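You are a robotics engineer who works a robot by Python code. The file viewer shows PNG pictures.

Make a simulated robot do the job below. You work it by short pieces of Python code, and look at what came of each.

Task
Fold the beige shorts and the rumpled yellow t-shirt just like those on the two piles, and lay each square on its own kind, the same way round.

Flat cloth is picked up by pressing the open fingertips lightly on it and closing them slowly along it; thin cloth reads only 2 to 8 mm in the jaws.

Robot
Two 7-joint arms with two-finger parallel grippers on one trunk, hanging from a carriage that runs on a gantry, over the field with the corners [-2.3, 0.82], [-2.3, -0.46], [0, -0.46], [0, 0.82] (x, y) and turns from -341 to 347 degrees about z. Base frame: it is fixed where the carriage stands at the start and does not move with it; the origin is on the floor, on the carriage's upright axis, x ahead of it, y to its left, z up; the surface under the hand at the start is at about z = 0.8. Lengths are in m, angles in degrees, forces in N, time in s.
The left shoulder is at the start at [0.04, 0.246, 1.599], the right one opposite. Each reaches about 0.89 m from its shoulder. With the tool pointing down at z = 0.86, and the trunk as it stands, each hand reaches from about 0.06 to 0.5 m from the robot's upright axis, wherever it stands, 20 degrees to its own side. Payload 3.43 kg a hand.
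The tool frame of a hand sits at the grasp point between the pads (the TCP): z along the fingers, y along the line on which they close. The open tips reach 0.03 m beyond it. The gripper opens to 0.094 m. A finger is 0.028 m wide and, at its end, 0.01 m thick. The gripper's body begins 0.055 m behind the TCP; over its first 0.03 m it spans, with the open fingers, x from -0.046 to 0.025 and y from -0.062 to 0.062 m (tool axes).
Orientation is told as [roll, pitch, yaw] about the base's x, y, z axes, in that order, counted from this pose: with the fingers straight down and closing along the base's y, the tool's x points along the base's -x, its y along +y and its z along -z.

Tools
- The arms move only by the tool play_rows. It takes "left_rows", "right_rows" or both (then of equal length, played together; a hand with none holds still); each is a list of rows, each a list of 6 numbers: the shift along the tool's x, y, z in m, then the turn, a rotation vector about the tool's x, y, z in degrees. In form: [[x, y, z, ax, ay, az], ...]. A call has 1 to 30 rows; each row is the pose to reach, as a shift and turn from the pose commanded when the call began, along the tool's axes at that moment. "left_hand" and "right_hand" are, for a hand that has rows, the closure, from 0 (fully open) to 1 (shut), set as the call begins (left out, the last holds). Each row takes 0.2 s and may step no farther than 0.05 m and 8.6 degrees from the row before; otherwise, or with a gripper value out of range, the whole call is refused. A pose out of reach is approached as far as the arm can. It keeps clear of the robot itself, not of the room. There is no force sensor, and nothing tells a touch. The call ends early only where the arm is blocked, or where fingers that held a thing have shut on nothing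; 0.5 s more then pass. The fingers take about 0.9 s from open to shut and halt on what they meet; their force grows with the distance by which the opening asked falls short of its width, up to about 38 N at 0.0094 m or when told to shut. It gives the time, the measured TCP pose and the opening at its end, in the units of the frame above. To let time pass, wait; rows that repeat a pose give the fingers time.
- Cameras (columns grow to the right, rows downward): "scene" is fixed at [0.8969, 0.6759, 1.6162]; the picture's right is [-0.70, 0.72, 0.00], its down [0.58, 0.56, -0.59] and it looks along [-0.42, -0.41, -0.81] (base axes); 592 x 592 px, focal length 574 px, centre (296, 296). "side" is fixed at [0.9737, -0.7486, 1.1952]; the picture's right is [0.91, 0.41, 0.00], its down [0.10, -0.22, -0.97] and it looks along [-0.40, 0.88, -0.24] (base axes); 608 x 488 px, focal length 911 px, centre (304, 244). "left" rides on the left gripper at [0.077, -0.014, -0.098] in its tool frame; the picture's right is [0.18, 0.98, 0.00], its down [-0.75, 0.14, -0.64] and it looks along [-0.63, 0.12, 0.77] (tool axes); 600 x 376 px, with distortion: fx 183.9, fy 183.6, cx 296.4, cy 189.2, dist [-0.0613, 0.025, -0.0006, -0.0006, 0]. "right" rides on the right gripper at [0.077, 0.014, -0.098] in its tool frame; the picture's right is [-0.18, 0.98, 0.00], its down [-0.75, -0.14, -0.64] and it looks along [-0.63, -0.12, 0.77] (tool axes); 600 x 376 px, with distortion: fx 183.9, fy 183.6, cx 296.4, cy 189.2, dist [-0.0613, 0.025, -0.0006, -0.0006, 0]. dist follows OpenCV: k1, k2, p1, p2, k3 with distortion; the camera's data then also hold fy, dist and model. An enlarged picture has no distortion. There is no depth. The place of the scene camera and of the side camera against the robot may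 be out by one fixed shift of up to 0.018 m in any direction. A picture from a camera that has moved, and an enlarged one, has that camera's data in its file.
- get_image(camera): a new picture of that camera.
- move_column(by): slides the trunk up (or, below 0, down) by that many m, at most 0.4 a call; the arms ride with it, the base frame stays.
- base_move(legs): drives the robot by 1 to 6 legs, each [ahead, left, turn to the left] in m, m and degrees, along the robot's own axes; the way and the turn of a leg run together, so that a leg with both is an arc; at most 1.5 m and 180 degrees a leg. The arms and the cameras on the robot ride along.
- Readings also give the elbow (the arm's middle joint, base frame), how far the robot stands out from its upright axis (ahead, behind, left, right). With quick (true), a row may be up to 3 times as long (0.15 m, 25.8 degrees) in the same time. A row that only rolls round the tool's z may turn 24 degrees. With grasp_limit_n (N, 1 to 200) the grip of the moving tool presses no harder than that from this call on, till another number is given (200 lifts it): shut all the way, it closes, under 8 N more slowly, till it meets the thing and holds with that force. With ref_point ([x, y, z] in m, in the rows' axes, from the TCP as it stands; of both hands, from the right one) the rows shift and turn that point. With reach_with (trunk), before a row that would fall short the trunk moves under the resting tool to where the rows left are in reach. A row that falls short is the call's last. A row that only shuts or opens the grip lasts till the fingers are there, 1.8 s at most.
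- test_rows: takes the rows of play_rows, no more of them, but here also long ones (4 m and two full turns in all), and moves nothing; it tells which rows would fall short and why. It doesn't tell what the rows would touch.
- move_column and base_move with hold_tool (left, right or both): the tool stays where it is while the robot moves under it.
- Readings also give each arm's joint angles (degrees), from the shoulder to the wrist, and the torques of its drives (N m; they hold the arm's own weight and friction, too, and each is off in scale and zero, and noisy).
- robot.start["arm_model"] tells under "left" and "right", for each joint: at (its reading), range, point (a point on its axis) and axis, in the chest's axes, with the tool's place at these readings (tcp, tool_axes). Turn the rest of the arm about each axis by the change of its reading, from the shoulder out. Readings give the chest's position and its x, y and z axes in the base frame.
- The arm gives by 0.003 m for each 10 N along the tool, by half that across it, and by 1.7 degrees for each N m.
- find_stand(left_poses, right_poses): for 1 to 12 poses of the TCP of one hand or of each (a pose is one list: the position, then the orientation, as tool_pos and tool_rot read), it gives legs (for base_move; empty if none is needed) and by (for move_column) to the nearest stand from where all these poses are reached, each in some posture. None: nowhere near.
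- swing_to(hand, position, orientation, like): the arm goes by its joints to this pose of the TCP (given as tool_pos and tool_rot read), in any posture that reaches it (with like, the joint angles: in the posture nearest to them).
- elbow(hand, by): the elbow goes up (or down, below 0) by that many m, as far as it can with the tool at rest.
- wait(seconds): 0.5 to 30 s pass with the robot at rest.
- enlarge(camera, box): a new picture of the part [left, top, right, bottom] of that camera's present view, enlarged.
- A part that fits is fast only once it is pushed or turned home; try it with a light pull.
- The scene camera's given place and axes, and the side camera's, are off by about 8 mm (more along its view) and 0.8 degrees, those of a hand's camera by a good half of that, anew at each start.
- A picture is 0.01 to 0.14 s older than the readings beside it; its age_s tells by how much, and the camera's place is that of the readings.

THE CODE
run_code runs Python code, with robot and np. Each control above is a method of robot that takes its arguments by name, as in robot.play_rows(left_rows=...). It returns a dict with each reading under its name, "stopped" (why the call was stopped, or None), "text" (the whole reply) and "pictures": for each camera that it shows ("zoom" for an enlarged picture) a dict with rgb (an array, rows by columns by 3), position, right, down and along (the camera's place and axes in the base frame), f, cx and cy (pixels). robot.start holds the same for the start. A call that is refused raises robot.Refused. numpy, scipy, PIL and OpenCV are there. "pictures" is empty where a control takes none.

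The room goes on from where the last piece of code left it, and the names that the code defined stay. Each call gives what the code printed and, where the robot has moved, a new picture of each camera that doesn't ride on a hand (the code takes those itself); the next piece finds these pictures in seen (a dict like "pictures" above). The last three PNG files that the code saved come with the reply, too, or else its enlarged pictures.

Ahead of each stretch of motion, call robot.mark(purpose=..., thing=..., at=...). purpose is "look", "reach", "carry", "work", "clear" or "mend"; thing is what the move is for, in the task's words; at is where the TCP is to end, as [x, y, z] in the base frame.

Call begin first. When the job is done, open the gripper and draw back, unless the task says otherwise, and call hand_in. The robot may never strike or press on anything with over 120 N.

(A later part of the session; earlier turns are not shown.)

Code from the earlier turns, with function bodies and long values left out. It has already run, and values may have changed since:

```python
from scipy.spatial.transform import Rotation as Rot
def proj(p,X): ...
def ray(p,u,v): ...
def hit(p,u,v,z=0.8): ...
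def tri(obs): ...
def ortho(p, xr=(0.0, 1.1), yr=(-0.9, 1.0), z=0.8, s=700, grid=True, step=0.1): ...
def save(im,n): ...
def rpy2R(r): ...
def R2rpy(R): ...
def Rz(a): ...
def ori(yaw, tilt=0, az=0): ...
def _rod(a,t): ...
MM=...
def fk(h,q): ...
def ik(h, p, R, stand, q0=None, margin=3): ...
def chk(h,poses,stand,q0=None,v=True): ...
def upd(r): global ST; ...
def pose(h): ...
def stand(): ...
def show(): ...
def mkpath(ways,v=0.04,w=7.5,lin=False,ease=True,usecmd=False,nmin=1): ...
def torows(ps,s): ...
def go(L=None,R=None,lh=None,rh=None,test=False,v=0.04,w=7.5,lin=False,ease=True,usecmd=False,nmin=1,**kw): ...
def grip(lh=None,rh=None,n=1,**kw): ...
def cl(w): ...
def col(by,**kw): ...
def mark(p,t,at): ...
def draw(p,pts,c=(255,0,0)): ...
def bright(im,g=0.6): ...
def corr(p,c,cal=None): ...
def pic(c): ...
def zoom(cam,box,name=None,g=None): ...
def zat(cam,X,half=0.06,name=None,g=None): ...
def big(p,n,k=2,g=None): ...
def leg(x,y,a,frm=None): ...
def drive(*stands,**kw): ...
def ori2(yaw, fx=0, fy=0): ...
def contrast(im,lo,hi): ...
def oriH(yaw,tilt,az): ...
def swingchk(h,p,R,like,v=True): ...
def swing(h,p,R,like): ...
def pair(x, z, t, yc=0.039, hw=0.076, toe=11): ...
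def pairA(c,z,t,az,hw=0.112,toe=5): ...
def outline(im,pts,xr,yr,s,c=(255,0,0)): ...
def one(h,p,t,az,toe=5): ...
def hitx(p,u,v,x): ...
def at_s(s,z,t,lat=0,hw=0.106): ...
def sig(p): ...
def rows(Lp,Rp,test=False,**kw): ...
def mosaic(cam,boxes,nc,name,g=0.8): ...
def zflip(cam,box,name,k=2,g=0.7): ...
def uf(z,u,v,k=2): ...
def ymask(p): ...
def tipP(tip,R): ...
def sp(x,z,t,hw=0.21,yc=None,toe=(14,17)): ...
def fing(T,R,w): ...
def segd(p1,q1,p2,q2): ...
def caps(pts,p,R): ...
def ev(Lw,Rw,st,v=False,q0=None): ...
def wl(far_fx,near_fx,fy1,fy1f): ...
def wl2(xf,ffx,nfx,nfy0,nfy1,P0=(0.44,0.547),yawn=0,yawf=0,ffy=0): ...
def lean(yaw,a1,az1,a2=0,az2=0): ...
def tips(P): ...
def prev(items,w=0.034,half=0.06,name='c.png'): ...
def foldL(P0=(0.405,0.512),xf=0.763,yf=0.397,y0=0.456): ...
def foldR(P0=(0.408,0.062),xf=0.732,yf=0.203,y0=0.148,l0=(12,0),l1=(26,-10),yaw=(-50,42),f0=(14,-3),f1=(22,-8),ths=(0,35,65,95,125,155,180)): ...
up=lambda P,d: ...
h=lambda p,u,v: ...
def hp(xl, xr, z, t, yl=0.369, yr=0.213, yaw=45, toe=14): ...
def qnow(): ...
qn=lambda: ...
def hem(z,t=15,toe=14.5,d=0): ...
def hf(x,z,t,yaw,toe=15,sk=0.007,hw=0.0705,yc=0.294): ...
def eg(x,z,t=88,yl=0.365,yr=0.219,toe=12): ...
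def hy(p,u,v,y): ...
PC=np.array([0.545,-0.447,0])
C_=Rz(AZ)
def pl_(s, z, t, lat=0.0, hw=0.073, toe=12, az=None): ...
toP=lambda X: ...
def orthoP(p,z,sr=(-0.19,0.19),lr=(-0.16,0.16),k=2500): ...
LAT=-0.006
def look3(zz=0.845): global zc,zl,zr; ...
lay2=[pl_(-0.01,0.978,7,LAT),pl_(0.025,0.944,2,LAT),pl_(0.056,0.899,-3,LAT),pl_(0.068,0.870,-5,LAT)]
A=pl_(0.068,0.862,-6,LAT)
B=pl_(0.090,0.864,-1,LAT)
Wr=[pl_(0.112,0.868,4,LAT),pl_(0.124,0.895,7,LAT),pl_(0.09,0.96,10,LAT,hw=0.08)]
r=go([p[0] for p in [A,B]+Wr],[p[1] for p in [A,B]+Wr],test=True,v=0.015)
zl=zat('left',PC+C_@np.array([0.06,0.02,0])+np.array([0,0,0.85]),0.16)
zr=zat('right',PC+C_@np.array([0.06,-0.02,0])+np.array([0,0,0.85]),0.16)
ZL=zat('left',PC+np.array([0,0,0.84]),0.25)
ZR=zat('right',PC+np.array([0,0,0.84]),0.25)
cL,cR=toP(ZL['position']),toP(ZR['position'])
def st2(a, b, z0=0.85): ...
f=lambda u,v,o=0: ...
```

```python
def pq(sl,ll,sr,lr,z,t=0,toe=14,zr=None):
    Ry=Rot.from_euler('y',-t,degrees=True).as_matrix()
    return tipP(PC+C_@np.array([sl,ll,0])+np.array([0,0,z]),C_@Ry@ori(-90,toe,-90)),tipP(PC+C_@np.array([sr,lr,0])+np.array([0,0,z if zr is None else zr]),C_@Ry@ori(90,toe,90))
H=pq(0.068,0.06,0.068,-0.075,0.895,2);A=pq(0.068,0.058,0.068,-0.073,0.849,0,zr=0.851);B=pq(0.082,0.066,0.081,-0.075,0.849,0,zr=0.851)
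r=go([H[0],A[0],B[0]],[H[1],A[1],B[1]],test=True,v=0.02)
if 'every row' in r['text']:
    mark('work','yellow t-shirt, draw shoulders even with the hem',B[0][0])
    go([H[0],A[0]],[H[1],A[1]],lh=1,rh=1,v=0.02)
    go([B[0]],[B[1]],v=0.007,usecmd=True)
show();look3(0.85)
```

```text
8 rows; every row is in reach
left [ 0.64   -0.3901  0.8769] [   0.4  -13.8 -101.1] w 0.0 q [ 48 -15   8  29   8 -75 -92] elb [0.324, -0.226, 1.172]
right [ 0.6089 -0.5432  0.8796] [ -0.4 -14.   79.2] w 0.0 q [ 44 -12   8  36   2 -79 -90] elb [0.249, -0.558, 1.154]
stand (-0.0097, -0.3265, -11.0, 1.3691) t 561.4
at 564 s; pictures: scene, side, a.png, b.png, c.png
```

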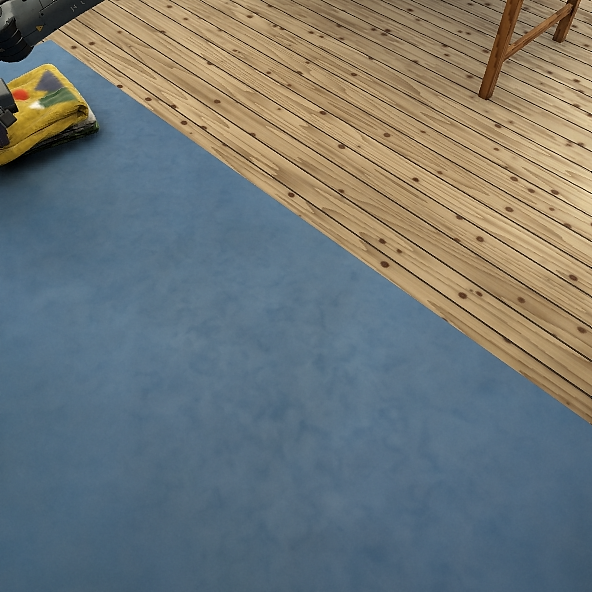

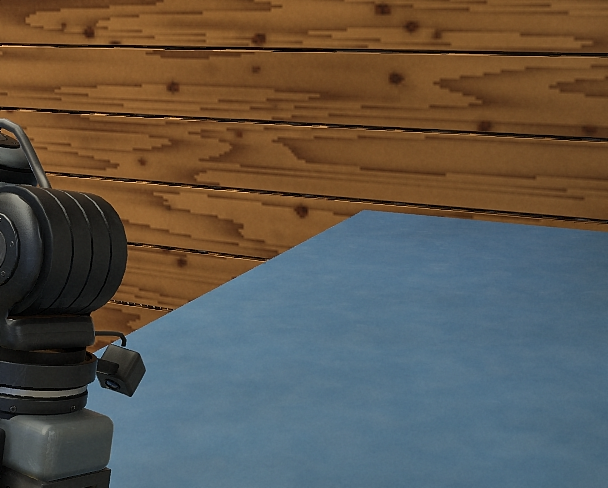

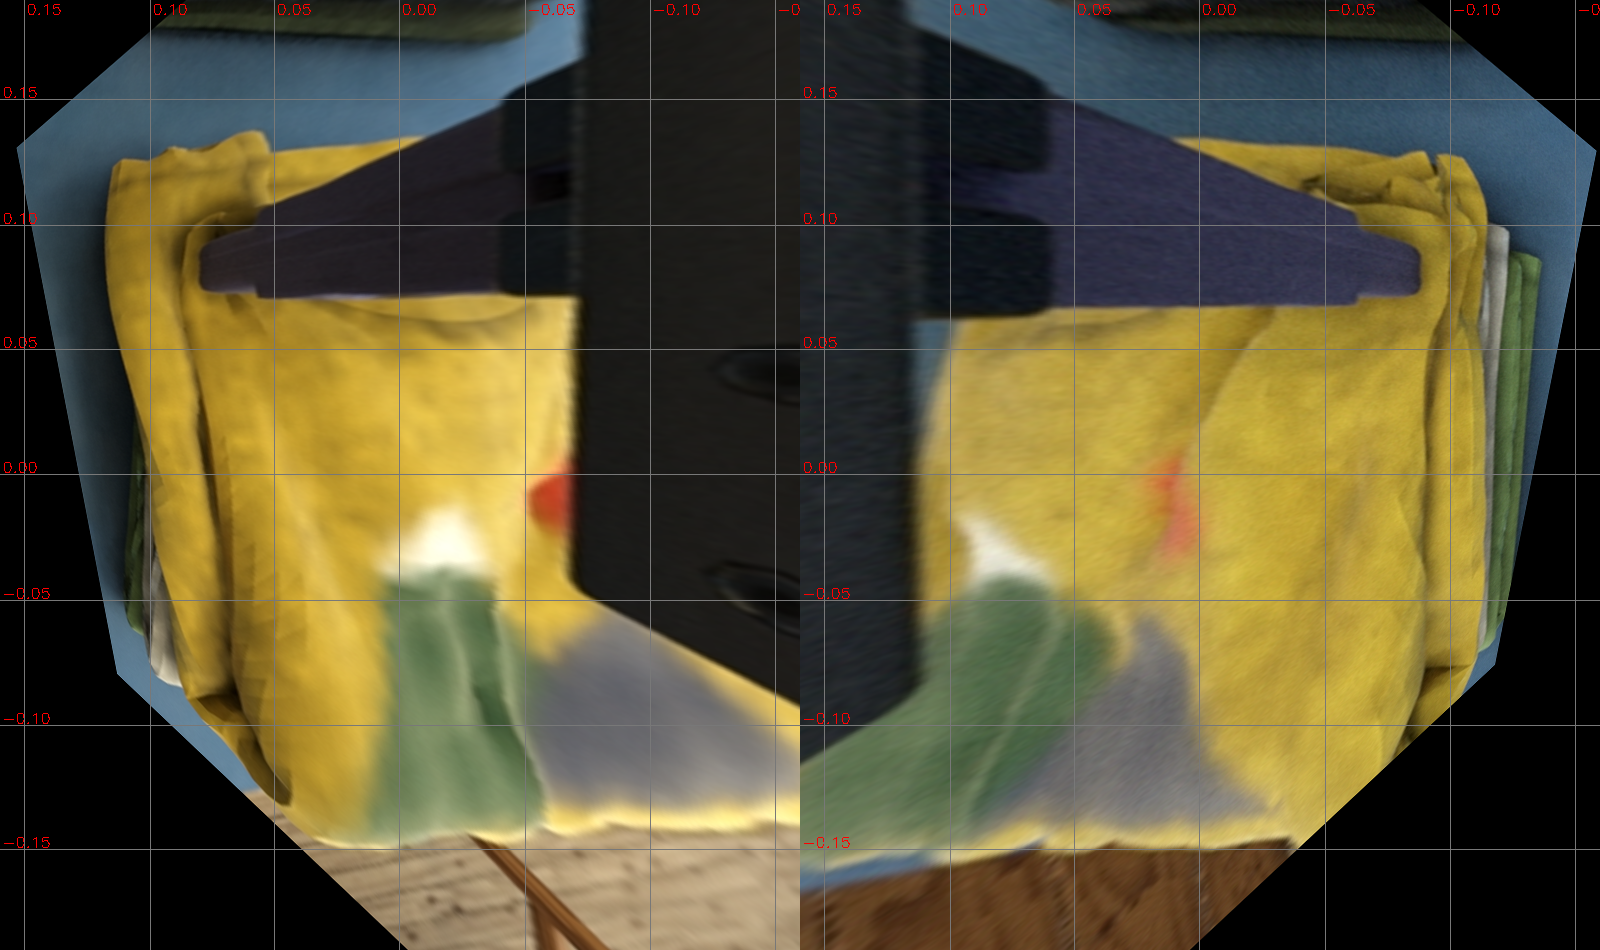

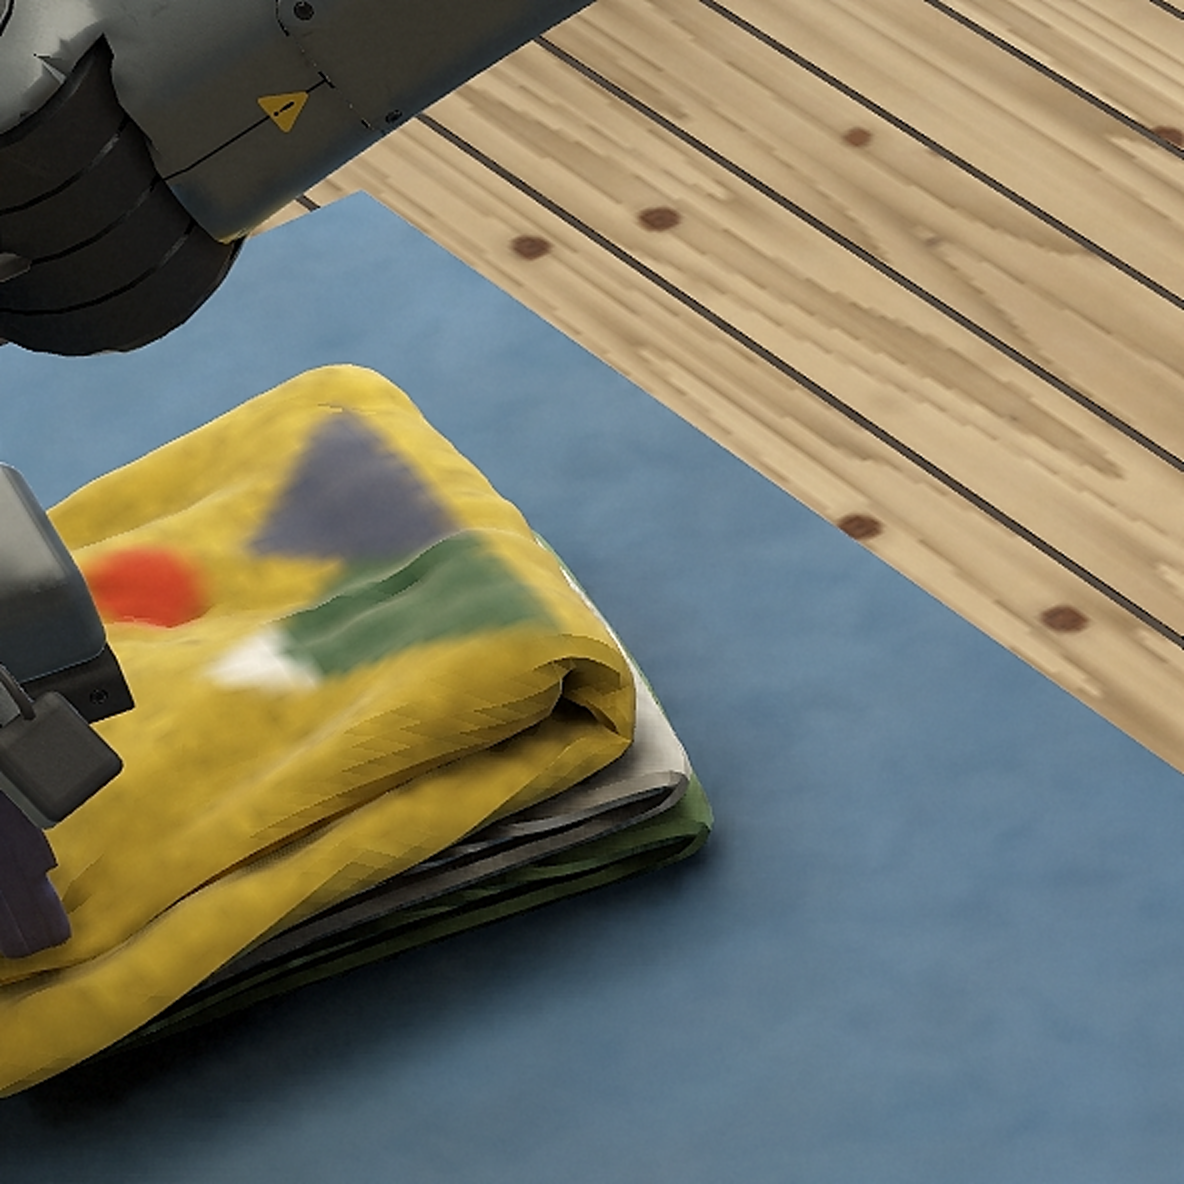

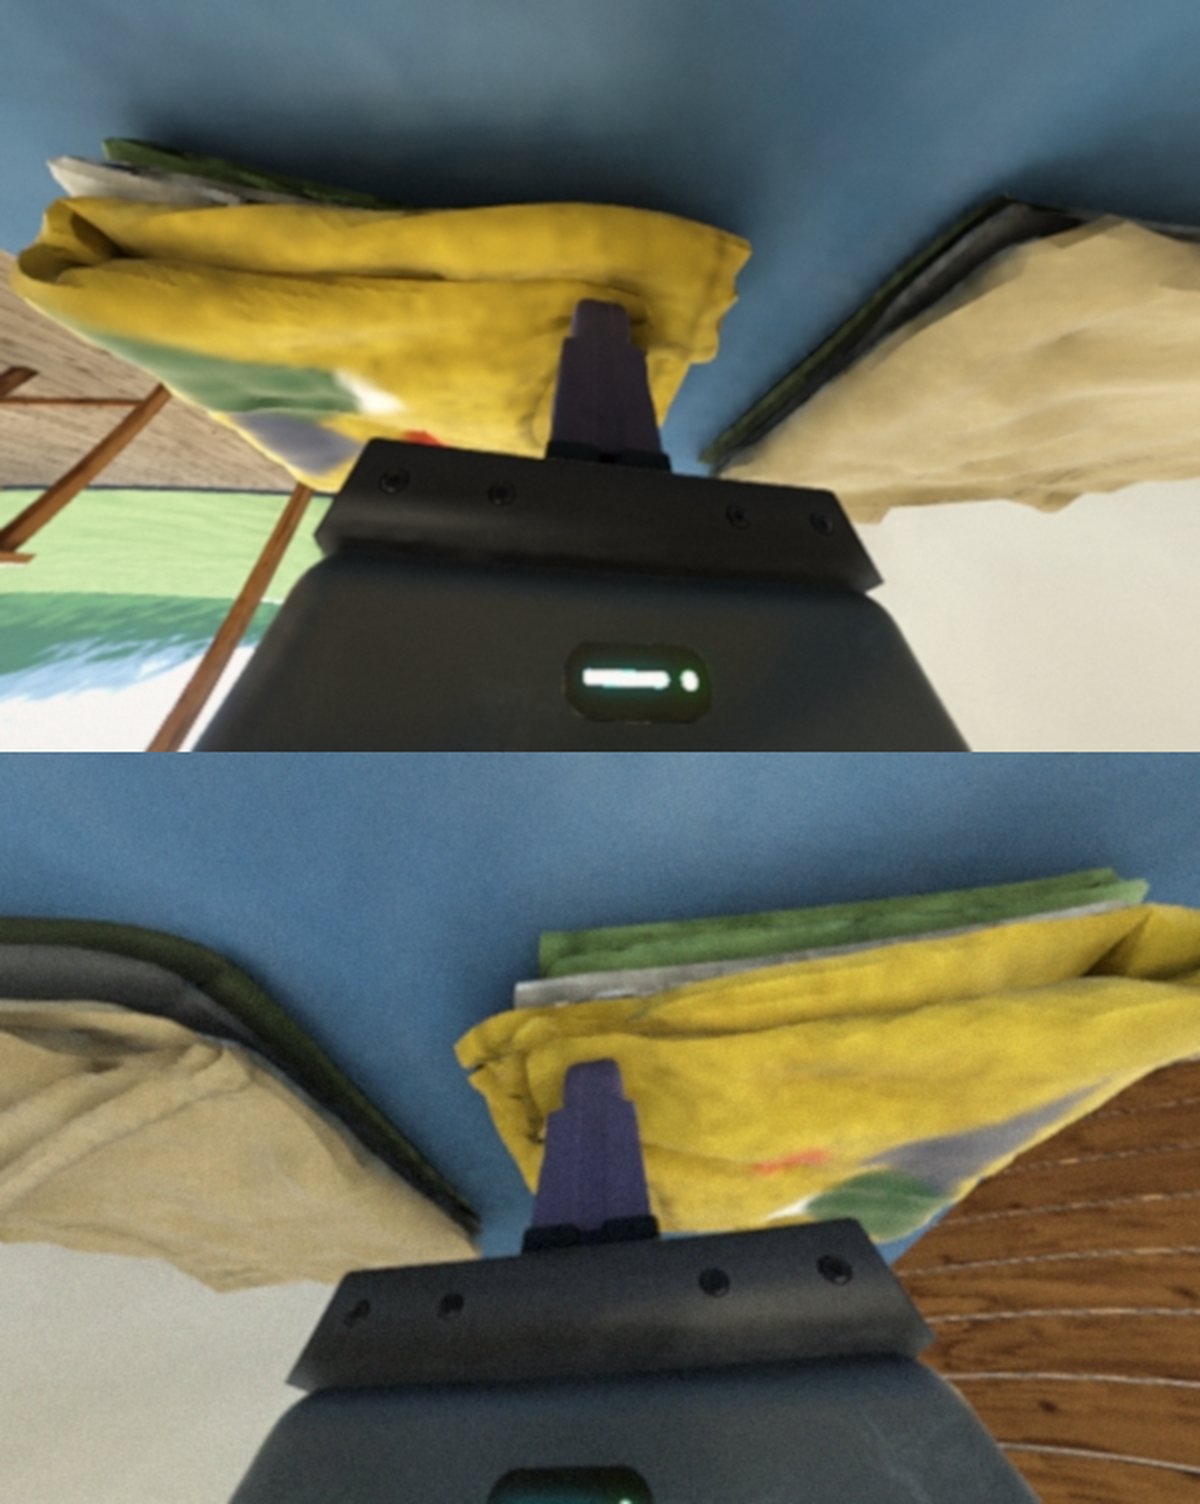

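```python
B=pq(0.100,0.072,0.098,-0.077,0.848,3,zr=0.850);U=pq(0.100,0.073,0.098,-0.078,0.875,4);U2=pq(0.06,0.085,0.06,-0.09,0.96,12)
r=go([B[0],U[0],U2[0]],[B[1],U[1],U2[1]],test=True,v=0.02)
if 'every row' in r['text']:
    go([B[0]],[B[1]],v=0.007,usecmd=True)
    mark('clear','yellow t-shirt',U2[0][0])
    go([U[0],U2[0]],[U[1],U2[1]],v=0.03)
show();look3(0.86)
```

```text
9 rows; every row is in reach
left [ 0.6151 -0.3662  0.9883] [  12.2  -14.  -103.8] w 0.0 q [ 29 -15  -2  77  10 -93 -93] elb [0.246, -0.216, 1.098]
right [ 0.5795 -0.5527  0.9886] [-12.1 -13.6  81.9] w 0.0 q [ 29 -14   2  78   1 -94 -89] elb [0.183, -0.533, 1.095]
stand (-0.0097, -0.3265, -11.0, 1.3691) t 569.3
at 569 s; pictures: scene, side, a.png, b.png, c.png
```

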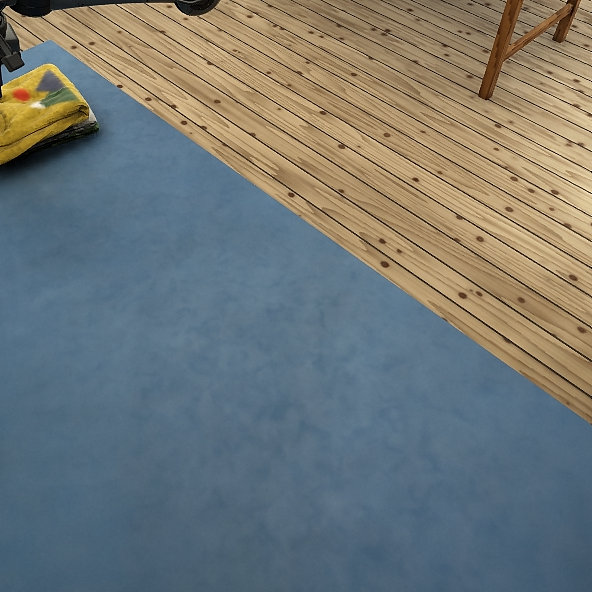

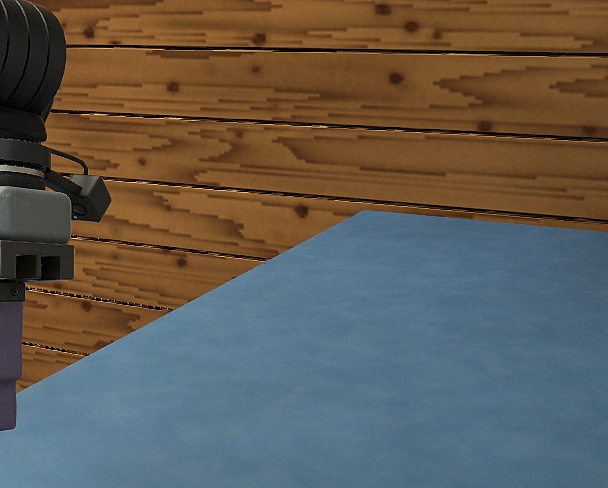

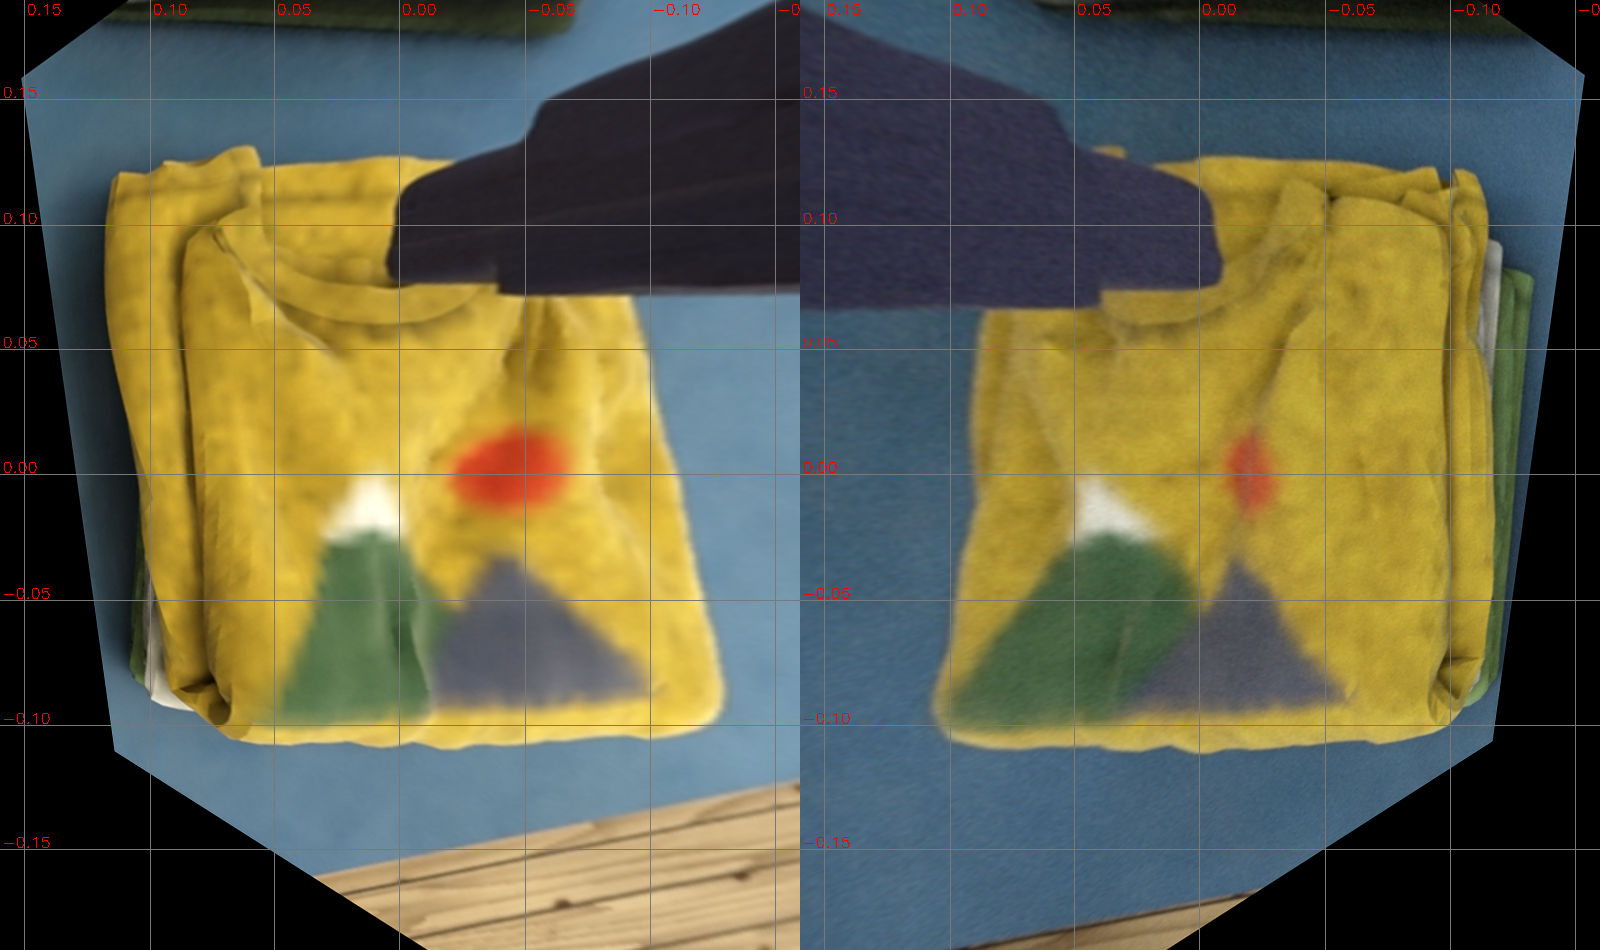

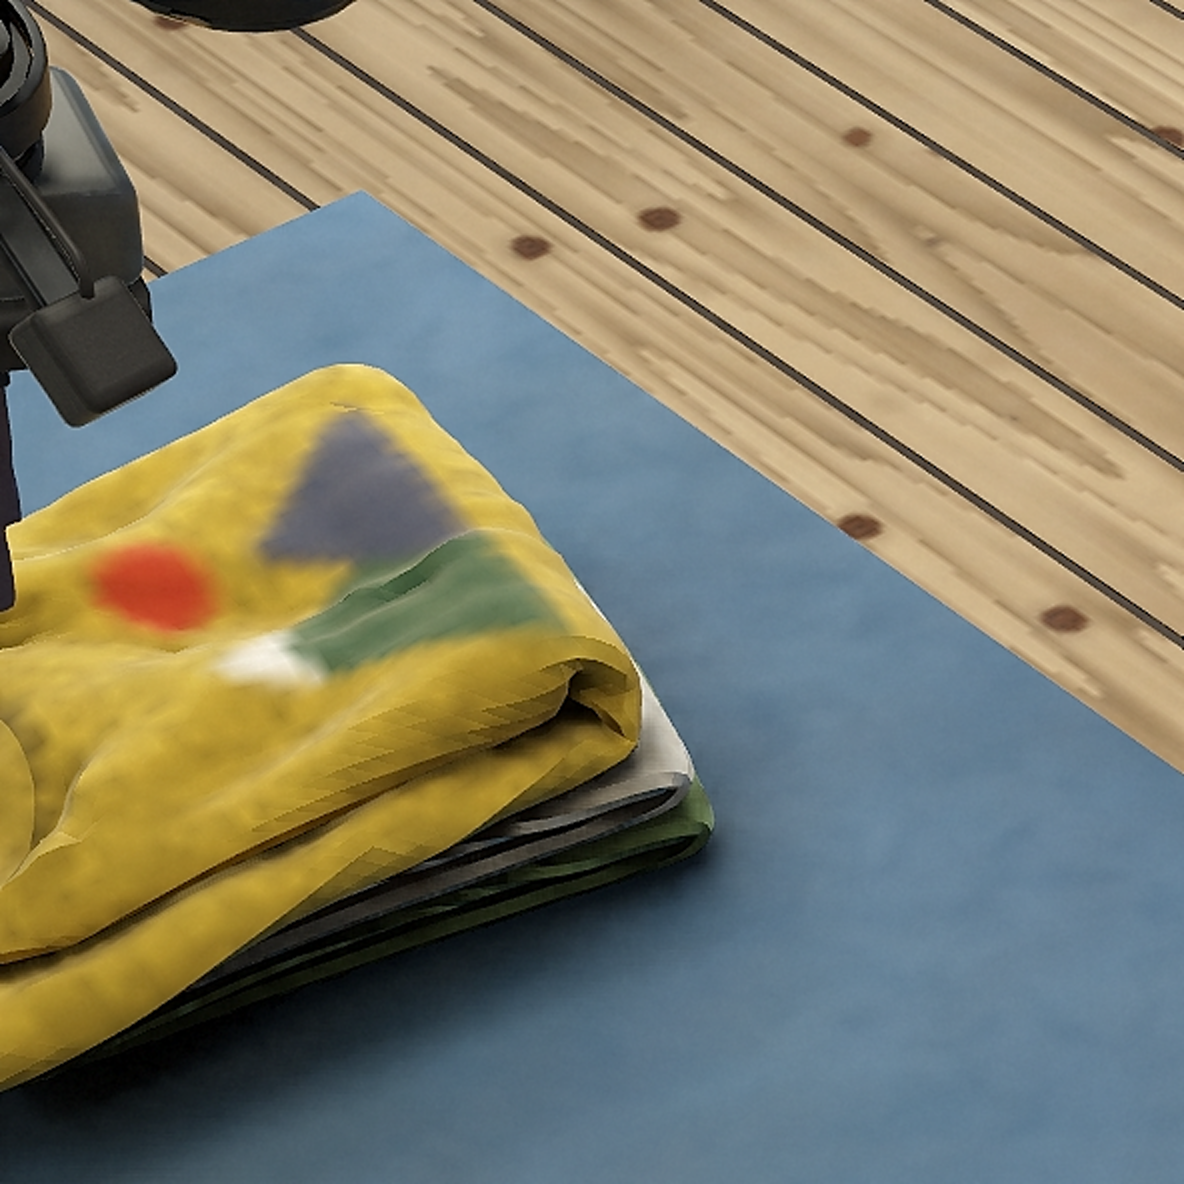

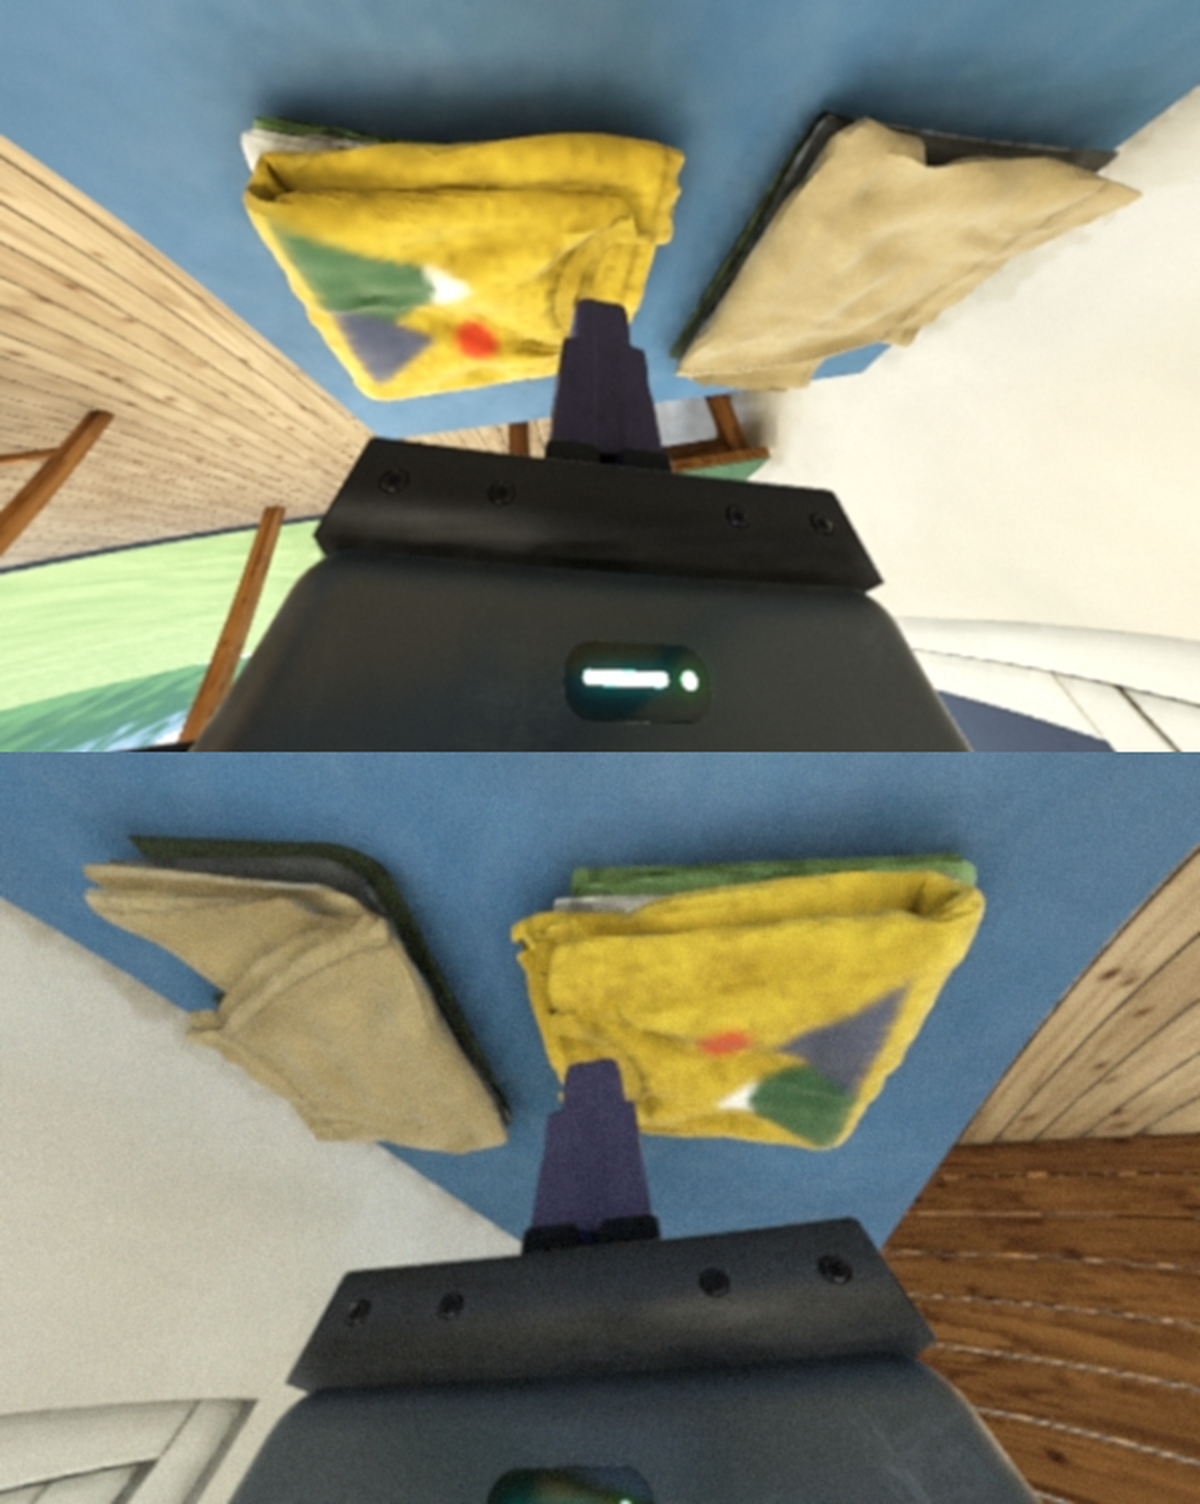

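```python
def uq(s,z,t=70): return pq(s,0.062,s,-0.076,z,t)
P=[pq(-0.03,0.075,-0.03,-0.085,0.955,38),uq(-0.115,0.915,60),uq(-0.135,0.875),uq(-0.084,0.871),uq(-0.112,0.868),uq(-0.145,0.875),uq(-0.13,0.93,55)]
r=go([p[0] for p in P],[p[1] for p in P],test=True)
print(np.round(ev([p[0] for p in P],[p[1] for p in P],stand(),q0=qn(),v=True),3))
```

```text
14 rows; every row is in reach
left [ 0.514 -0.357  0.978] [ -2 -10 -15 108   9 -69 -94] 0.000 [ 0.08 -0.16  1.04]
right [ 0.48  -0.528  0.978] [ -3 -12  -7 110  -2 -71 -91] 0.000 [ 0.01 -0.51  1.04]
  clear 0.092
left [ 0.421 -0.352  0.93 ] [-24  -3 -23 113  10 -28 -95] 0.000 [-0.04 -0.1   1.05]
right [ 0.391 -0.502  0.93 ] [-28  -7 -12 115  -2 -29 -96] 0.000 [-0.13 -0.5   1.06]
  clear 0.070
left [ 0.399 -0.348  0.885] [-27   0 -23 103   9  -6 -94] 0.000 [-0.05 -0.08  1.05]
right [ 0.37  -0.498  0.885] [-31  -5 -11 105  -4  -6 -97] 0.000 [-0.15 -0.51  1.06]
  clear 0.070
left [ 0.449 -0.358  0.881] [-19  -1 -22  97   8  -8 -92] 0.000 [-0.01 -0.1   1.04]
right [ 0.42  -0.507  0.881] [-22  -6 -10  99  -4  -9 -95] 0.000 [-0.11 -0.52  1.05]
  clear 0.070
left [ 0.421 -0.352  0.878] [-23  -1 -23  99   9  -6 -93] 0.000 [-0.03 -0.09  1.05]
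right [ 0.392 -0.502  0.878] [-27  -5 -11 102  -4  -7 -96] 0.000 [-0.13 -0.52  1.05]
  clear 0.070
left [ 0.389 -0.346  0.885] [-28   0 -24 104  10  -5 -94] 0.000 [-0.06 -0.08  1.06]
right [ 0.36  -0.496  0.885] [-32  -5 -12 106  -4  -6 -97] 0.000 [-0.16 -0.51  1.07]
  clear 0.070
left [ 0.407 -0.35   0.947] [-26  -4 -24 118  13 -37 -98] 0.000 [-0.05 -0.1   1.05]
right [ 0.378 -0.499  0.947] [-29  -8 -13 121  -1 -38 -96] 0.000 [-0.14 -0.49  1.06]
  clear 0.070
[ 0.     0.07  11.138]
at 569 s; pictures: scene, side
```

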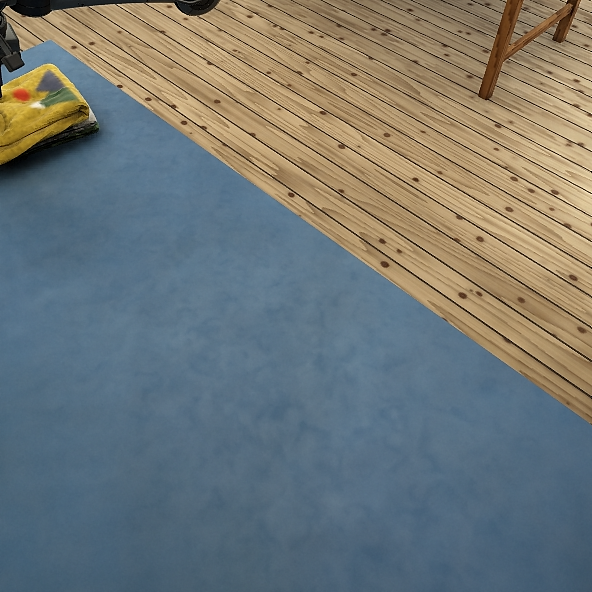

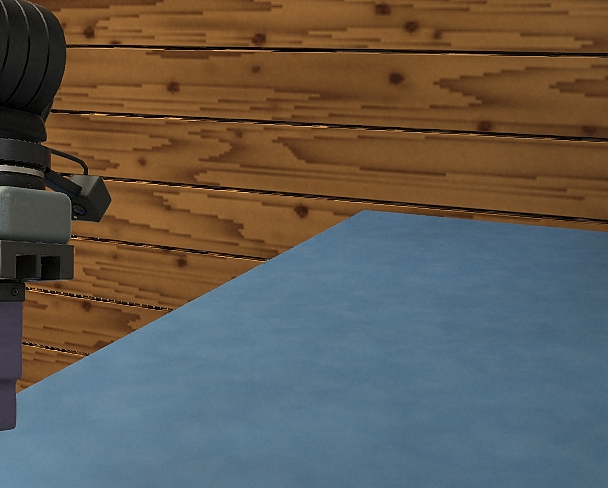

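```python
mark('reach','yellow t-shirt, near fold, to square it on the pile',P[3][0][0])
W=[P[0],P[1],uq(-0.128,0.876)]
go([p[0] for p in W],[p[1] for p in W],lh=cl(0.056),rh=cl(0.056),v=0.04);show()
G=uq(-0.084,0.872);prev([('left',G[0]),('right',G[1])],0.056,0.10,'c.png')
zc=zat('scene',np.array([0.47,-0.38,0.85]),0.10);big(zc,'b.png',2,0.9)
```

```text
STOPPED: stopped in row 2 (left hand): the arm was blocked (arm near the robot's body); the commanded pose is now the measured one
time_s: 572.0
left_tool_pos: [0.6151, -0.3652, 0.9886]
left_tool_rot: [12.5, -13.7, -103.9]
left_width: 0.0562
left_joint angles: [29.9, -15.0, -5.9, 75.5, 28.4, -92.9, -108.0]
left_joint torques: [17.52, -3.62, -1.12, 6.65, -0.53, 0.2, 0.01]
left_elbow: [0.249, -0.219, 1.102]
right_tool_pos: [0.5823, -0.5522, 0.989]
right_tool_rot: [-12.2, -13.5, 81.9]
right_width: 0.0562
right_joint angles: [29.2, -13.8, 4.0, 77.3, -8.0, -94.2, -81.8]
right_joint torques: [20.15, -3.95, -2.23, 6.26, 0.0, 0.47, -0.12]
right_elbow: [0.186, -0.535, 1.097]
left joints allow a turn about the tool's z of: [250.0, -80.0]
right joints allow a turn about the tool's z of: [200.0, -160.0]
trunk travel left (down, up): [-0.522, 0.259]
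robot x, y, heading: [-0.0095, -0.3265, -11.0]
stands out: [0.66, 0.09, 0.32, 0.32]
chest position: [-0.0055, -0.327, 1.3693]
chest axes: [[0.9814, -0.1919, 0.0004], [0.1919, 0.9814, 0.0001], [-0.0004, 0.0, 1.0]]
stopped in row 2 (left hand): the arm was blocked (arm near the robot's body); the commanded pose is now the measured one
left off by [ 0.2094 -0.0158  0.1026]
right off by [ 0.2057 -0.0531  0.103 ]
left [ 0.6151 -0.3652  0.9886] [  12.5  -13.7 -103.9] w 0.0562 q [  30  -15   -6   76   28  -93 -108] elb [0.249, -0.219, 1.102]
right [ 0.5823 -0.5522  0.989 ] [-12.2 -13.5  81.9] w 0.0562 q [ 29 -14   4  77  -8 -94 -82] elb [0.186, -0.535, 1.097]
stand (-0.0095, -0.3265, -11.0, 1.3693) t 572.0
at 572 s; pictures: scene, side, c.png, b.png
```

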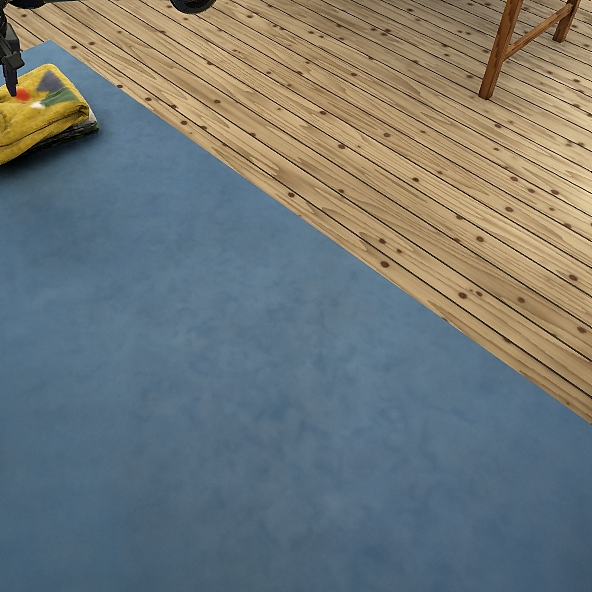

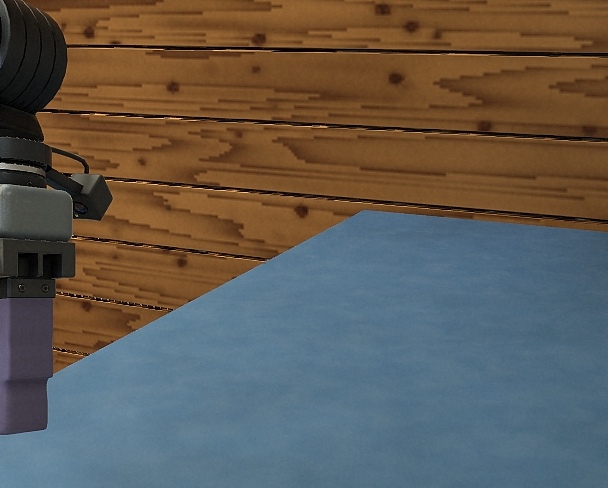

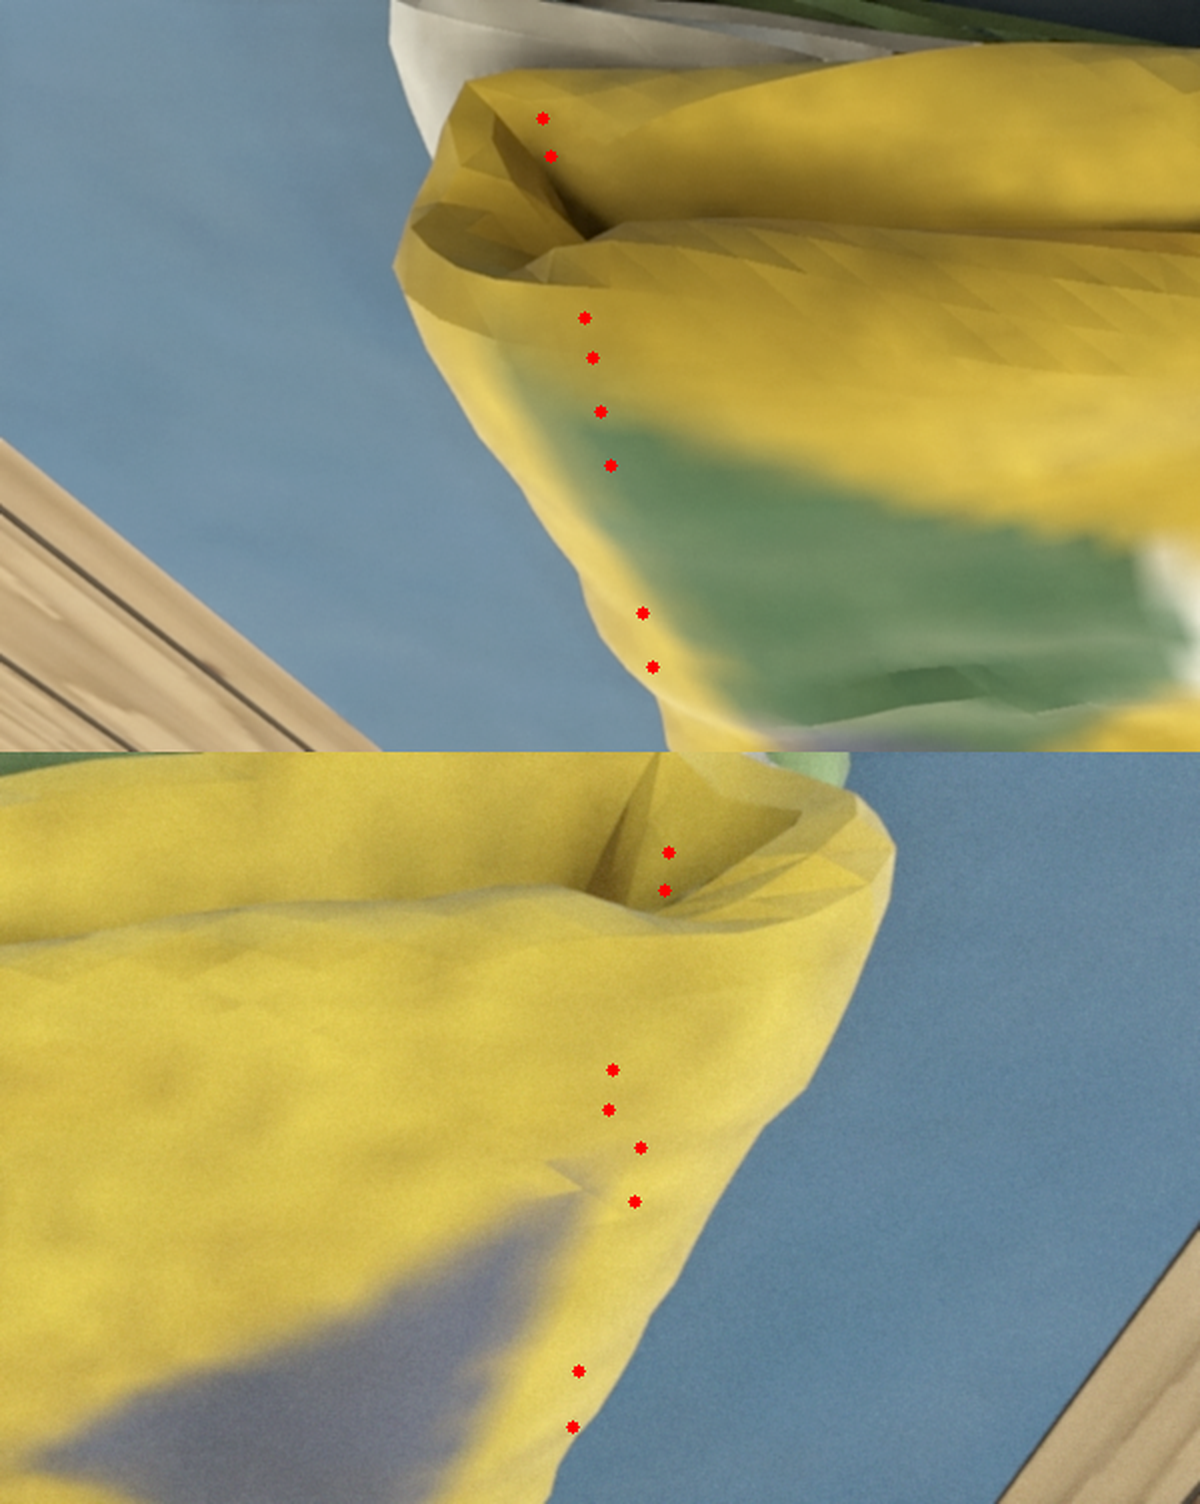

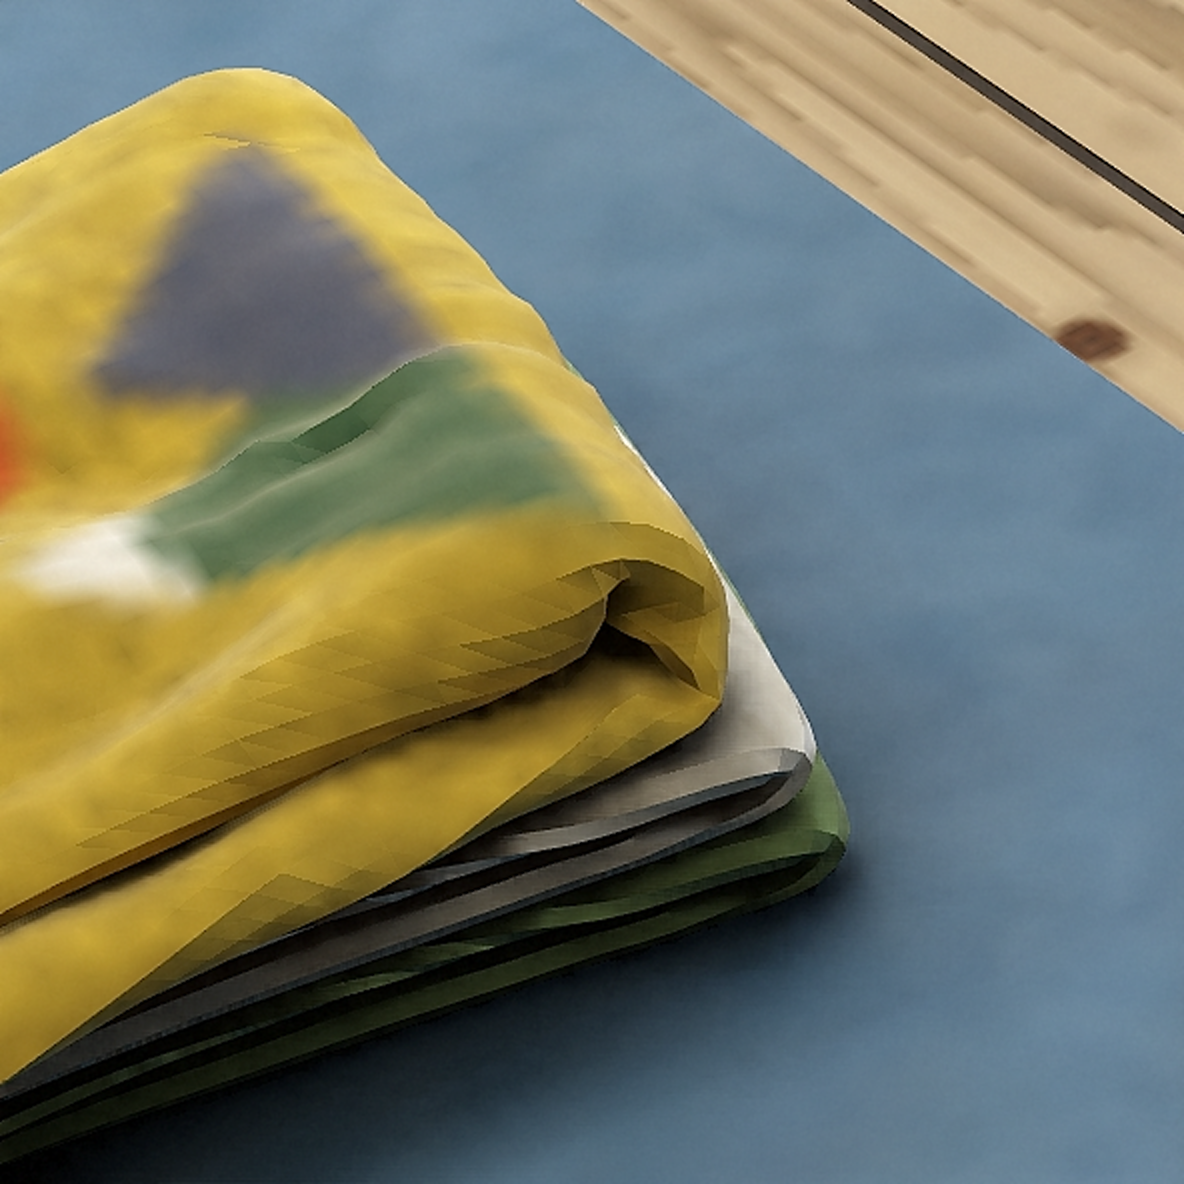

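```python
W=[pq(0.06,0.105,0.06,-0.105,0.965,22,toe=4),pq(0.02,0.105,0.02,-0.105,0.96,38,toe=3),pq(-0.06,0.09,-0.06,-0.095,0.945,52,toe=8),uq(-0.115,0.912,63),uq(-0.128,0.876)]
ps,st=mkpath({'left':[p[0] for p in W],'right':[p[1] for p in W]},0.03,5)
q=qn()
for i in range(len(ps['left'])):
    o=[]
    for h in ('left','right'):
        q[h],ep,er,pts=ik(h,*ps[h][i],stand(),q[h]);o.append((np.round(q[h]).astype(int),np.round(toP(pts[3])[:2],2)))
    print(i,*o[0],'|',*o[1])
r=go([p[0] for p in W],[p[1] for p in W],test=True,v=0.03,w=5)
print(MM['left']['rg'])
```

```text
0 [  30  -14   -8   76   29  -92 -107] [-0.34  0.17] | [ 29 -13   2  78  -8 -93 -81] [-0.34 -0.16]
1 [  28  -12  -12   79   30  -90 -106] [-0.34  0.18] | [ 27 -10  -3  81  -7 -91 -78] [-0.35 -0.18]
2 [  27   -9  -17   81   32  -88 -104] [-0.35  0.2 ] | [ 25  -6  -9  84  -5 -89 -76] [-0.36 -0.19]
3 [  24   -7  -20   84   33  -85 -103] [-0.36  0.21] | [ 22  -3 -13  88  -4 -86 -73] [-0.37 -0.21]
4 [  20   -6  -22   89   34  -80 -103] [-0.38  0.21] | [ 19   0 -16  93  -2 -82 -72] [-0.39 -0.22]
5 [  15   -5  -24   94   35  -75 -103] [-0.41  0.22] | [ 15   4 -21  98   0 -78 -70] [-0.41 -0.25]
6 [  10   -3  -26   99   36  -70 -102] [-0.44  0.23] | [ 11   9 -26 102   5 -73 -68] [-0.43 -0.27]
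7 [   4   -3  -25  104   32  -64 -102] [-0.48  0.23] | [  7  13 -29 107   8 -67 -67] [-0.46 -0.3 ]
8 [  -3   -2  -26  109   29  -57 -100] [-0.52  0.23] | [  2  17 -33 112  14 -61 -68] [-0.49 -0.32]
9 [-10  -1 -26 112  25 -50 -97] [-0.56  0.24] | [ -2  21 -37 114  20 -54 -70] [-0.51 -0.34]
10 [-15   2 -28 114  21 -42 -94] [-0.59  0.25] | [ -6  23 -39 116  24 -46 -72] [-0.54 -0.35]
11 [-19   4 -29 113  19 -33 -92] [-0.61  0.27] | [-10  24 -42 115  26 -37 -72] [-0.56 -0.35]
12 [-21   6 -30 111  17 -24 -89] [-0.63  0.28] | [-12  26 -43 113  27 -27 -72] [-0.57 -0.36]
13 [-23   6 -31 106  17 -13 -88] [-0.63  0.28] | [-14  25 -45 107  30 -17 -73] [-0.58 -0.36]
14 [-23   7 -31 102  17  -8 -88] [-0.63  0.28] | [-14  24 -46 104  31 -12 -72] [-0.58 -0.35]
15 rows; every row is in reach
[[ -66.  170.]
 [ -23.  147.]
 [-147.  147.]
 [   2.  144.]
 [ -84.   84.]
 [-115.  115.]
 [-172.  172.]]
at 572 s; pictures: scene, side
```

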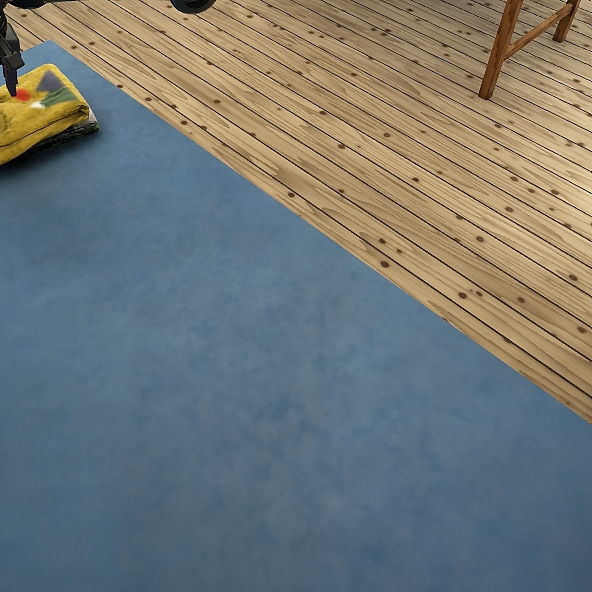

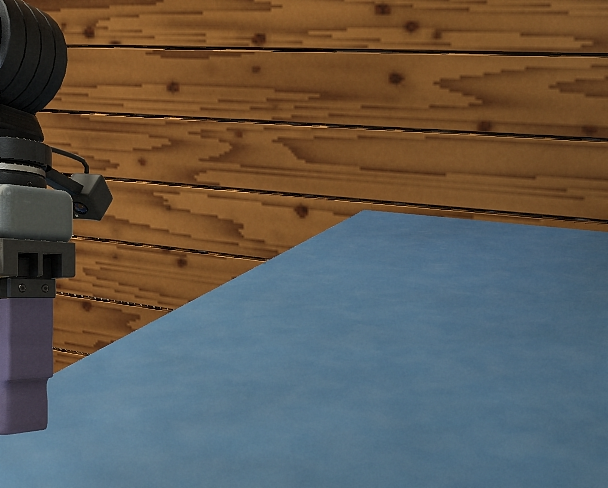

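```python
mark('reach','yellow t-shirt, near fold, to square it on the pile',G[0][0])
r=go([p[0] for p in W],[p[1] for p in W],v=0.03,w=5);show()
prev([('left',G[0]),('right',G[1])],0.056,0.10,'c.png')
zc=zat('scene',np.array([0.47,-0.38,0.85]),0.10);big(zc,'b.png',2,0.9)
```

```text
left [ 0.4052 -0.3505  0.8854] [  70.5   -4.6 -113.9] w 0.0559 q [-20  11 -37 102  24  -9 -84] elb [0.001, -0.029, 1.044]
right [ 0.3756 -0.4996  0.8861] [-70.7  -4.7  92.2] w 0.0559 q [ -9  28 -54 104  38 -13 -68] elb [-0.071, -0.707, 1.06]
stand (-0.0097, -0.3265, -11.0, 1.3689) t 575.5
at 575 s; pictures: scene, side, c.png, b.png
```

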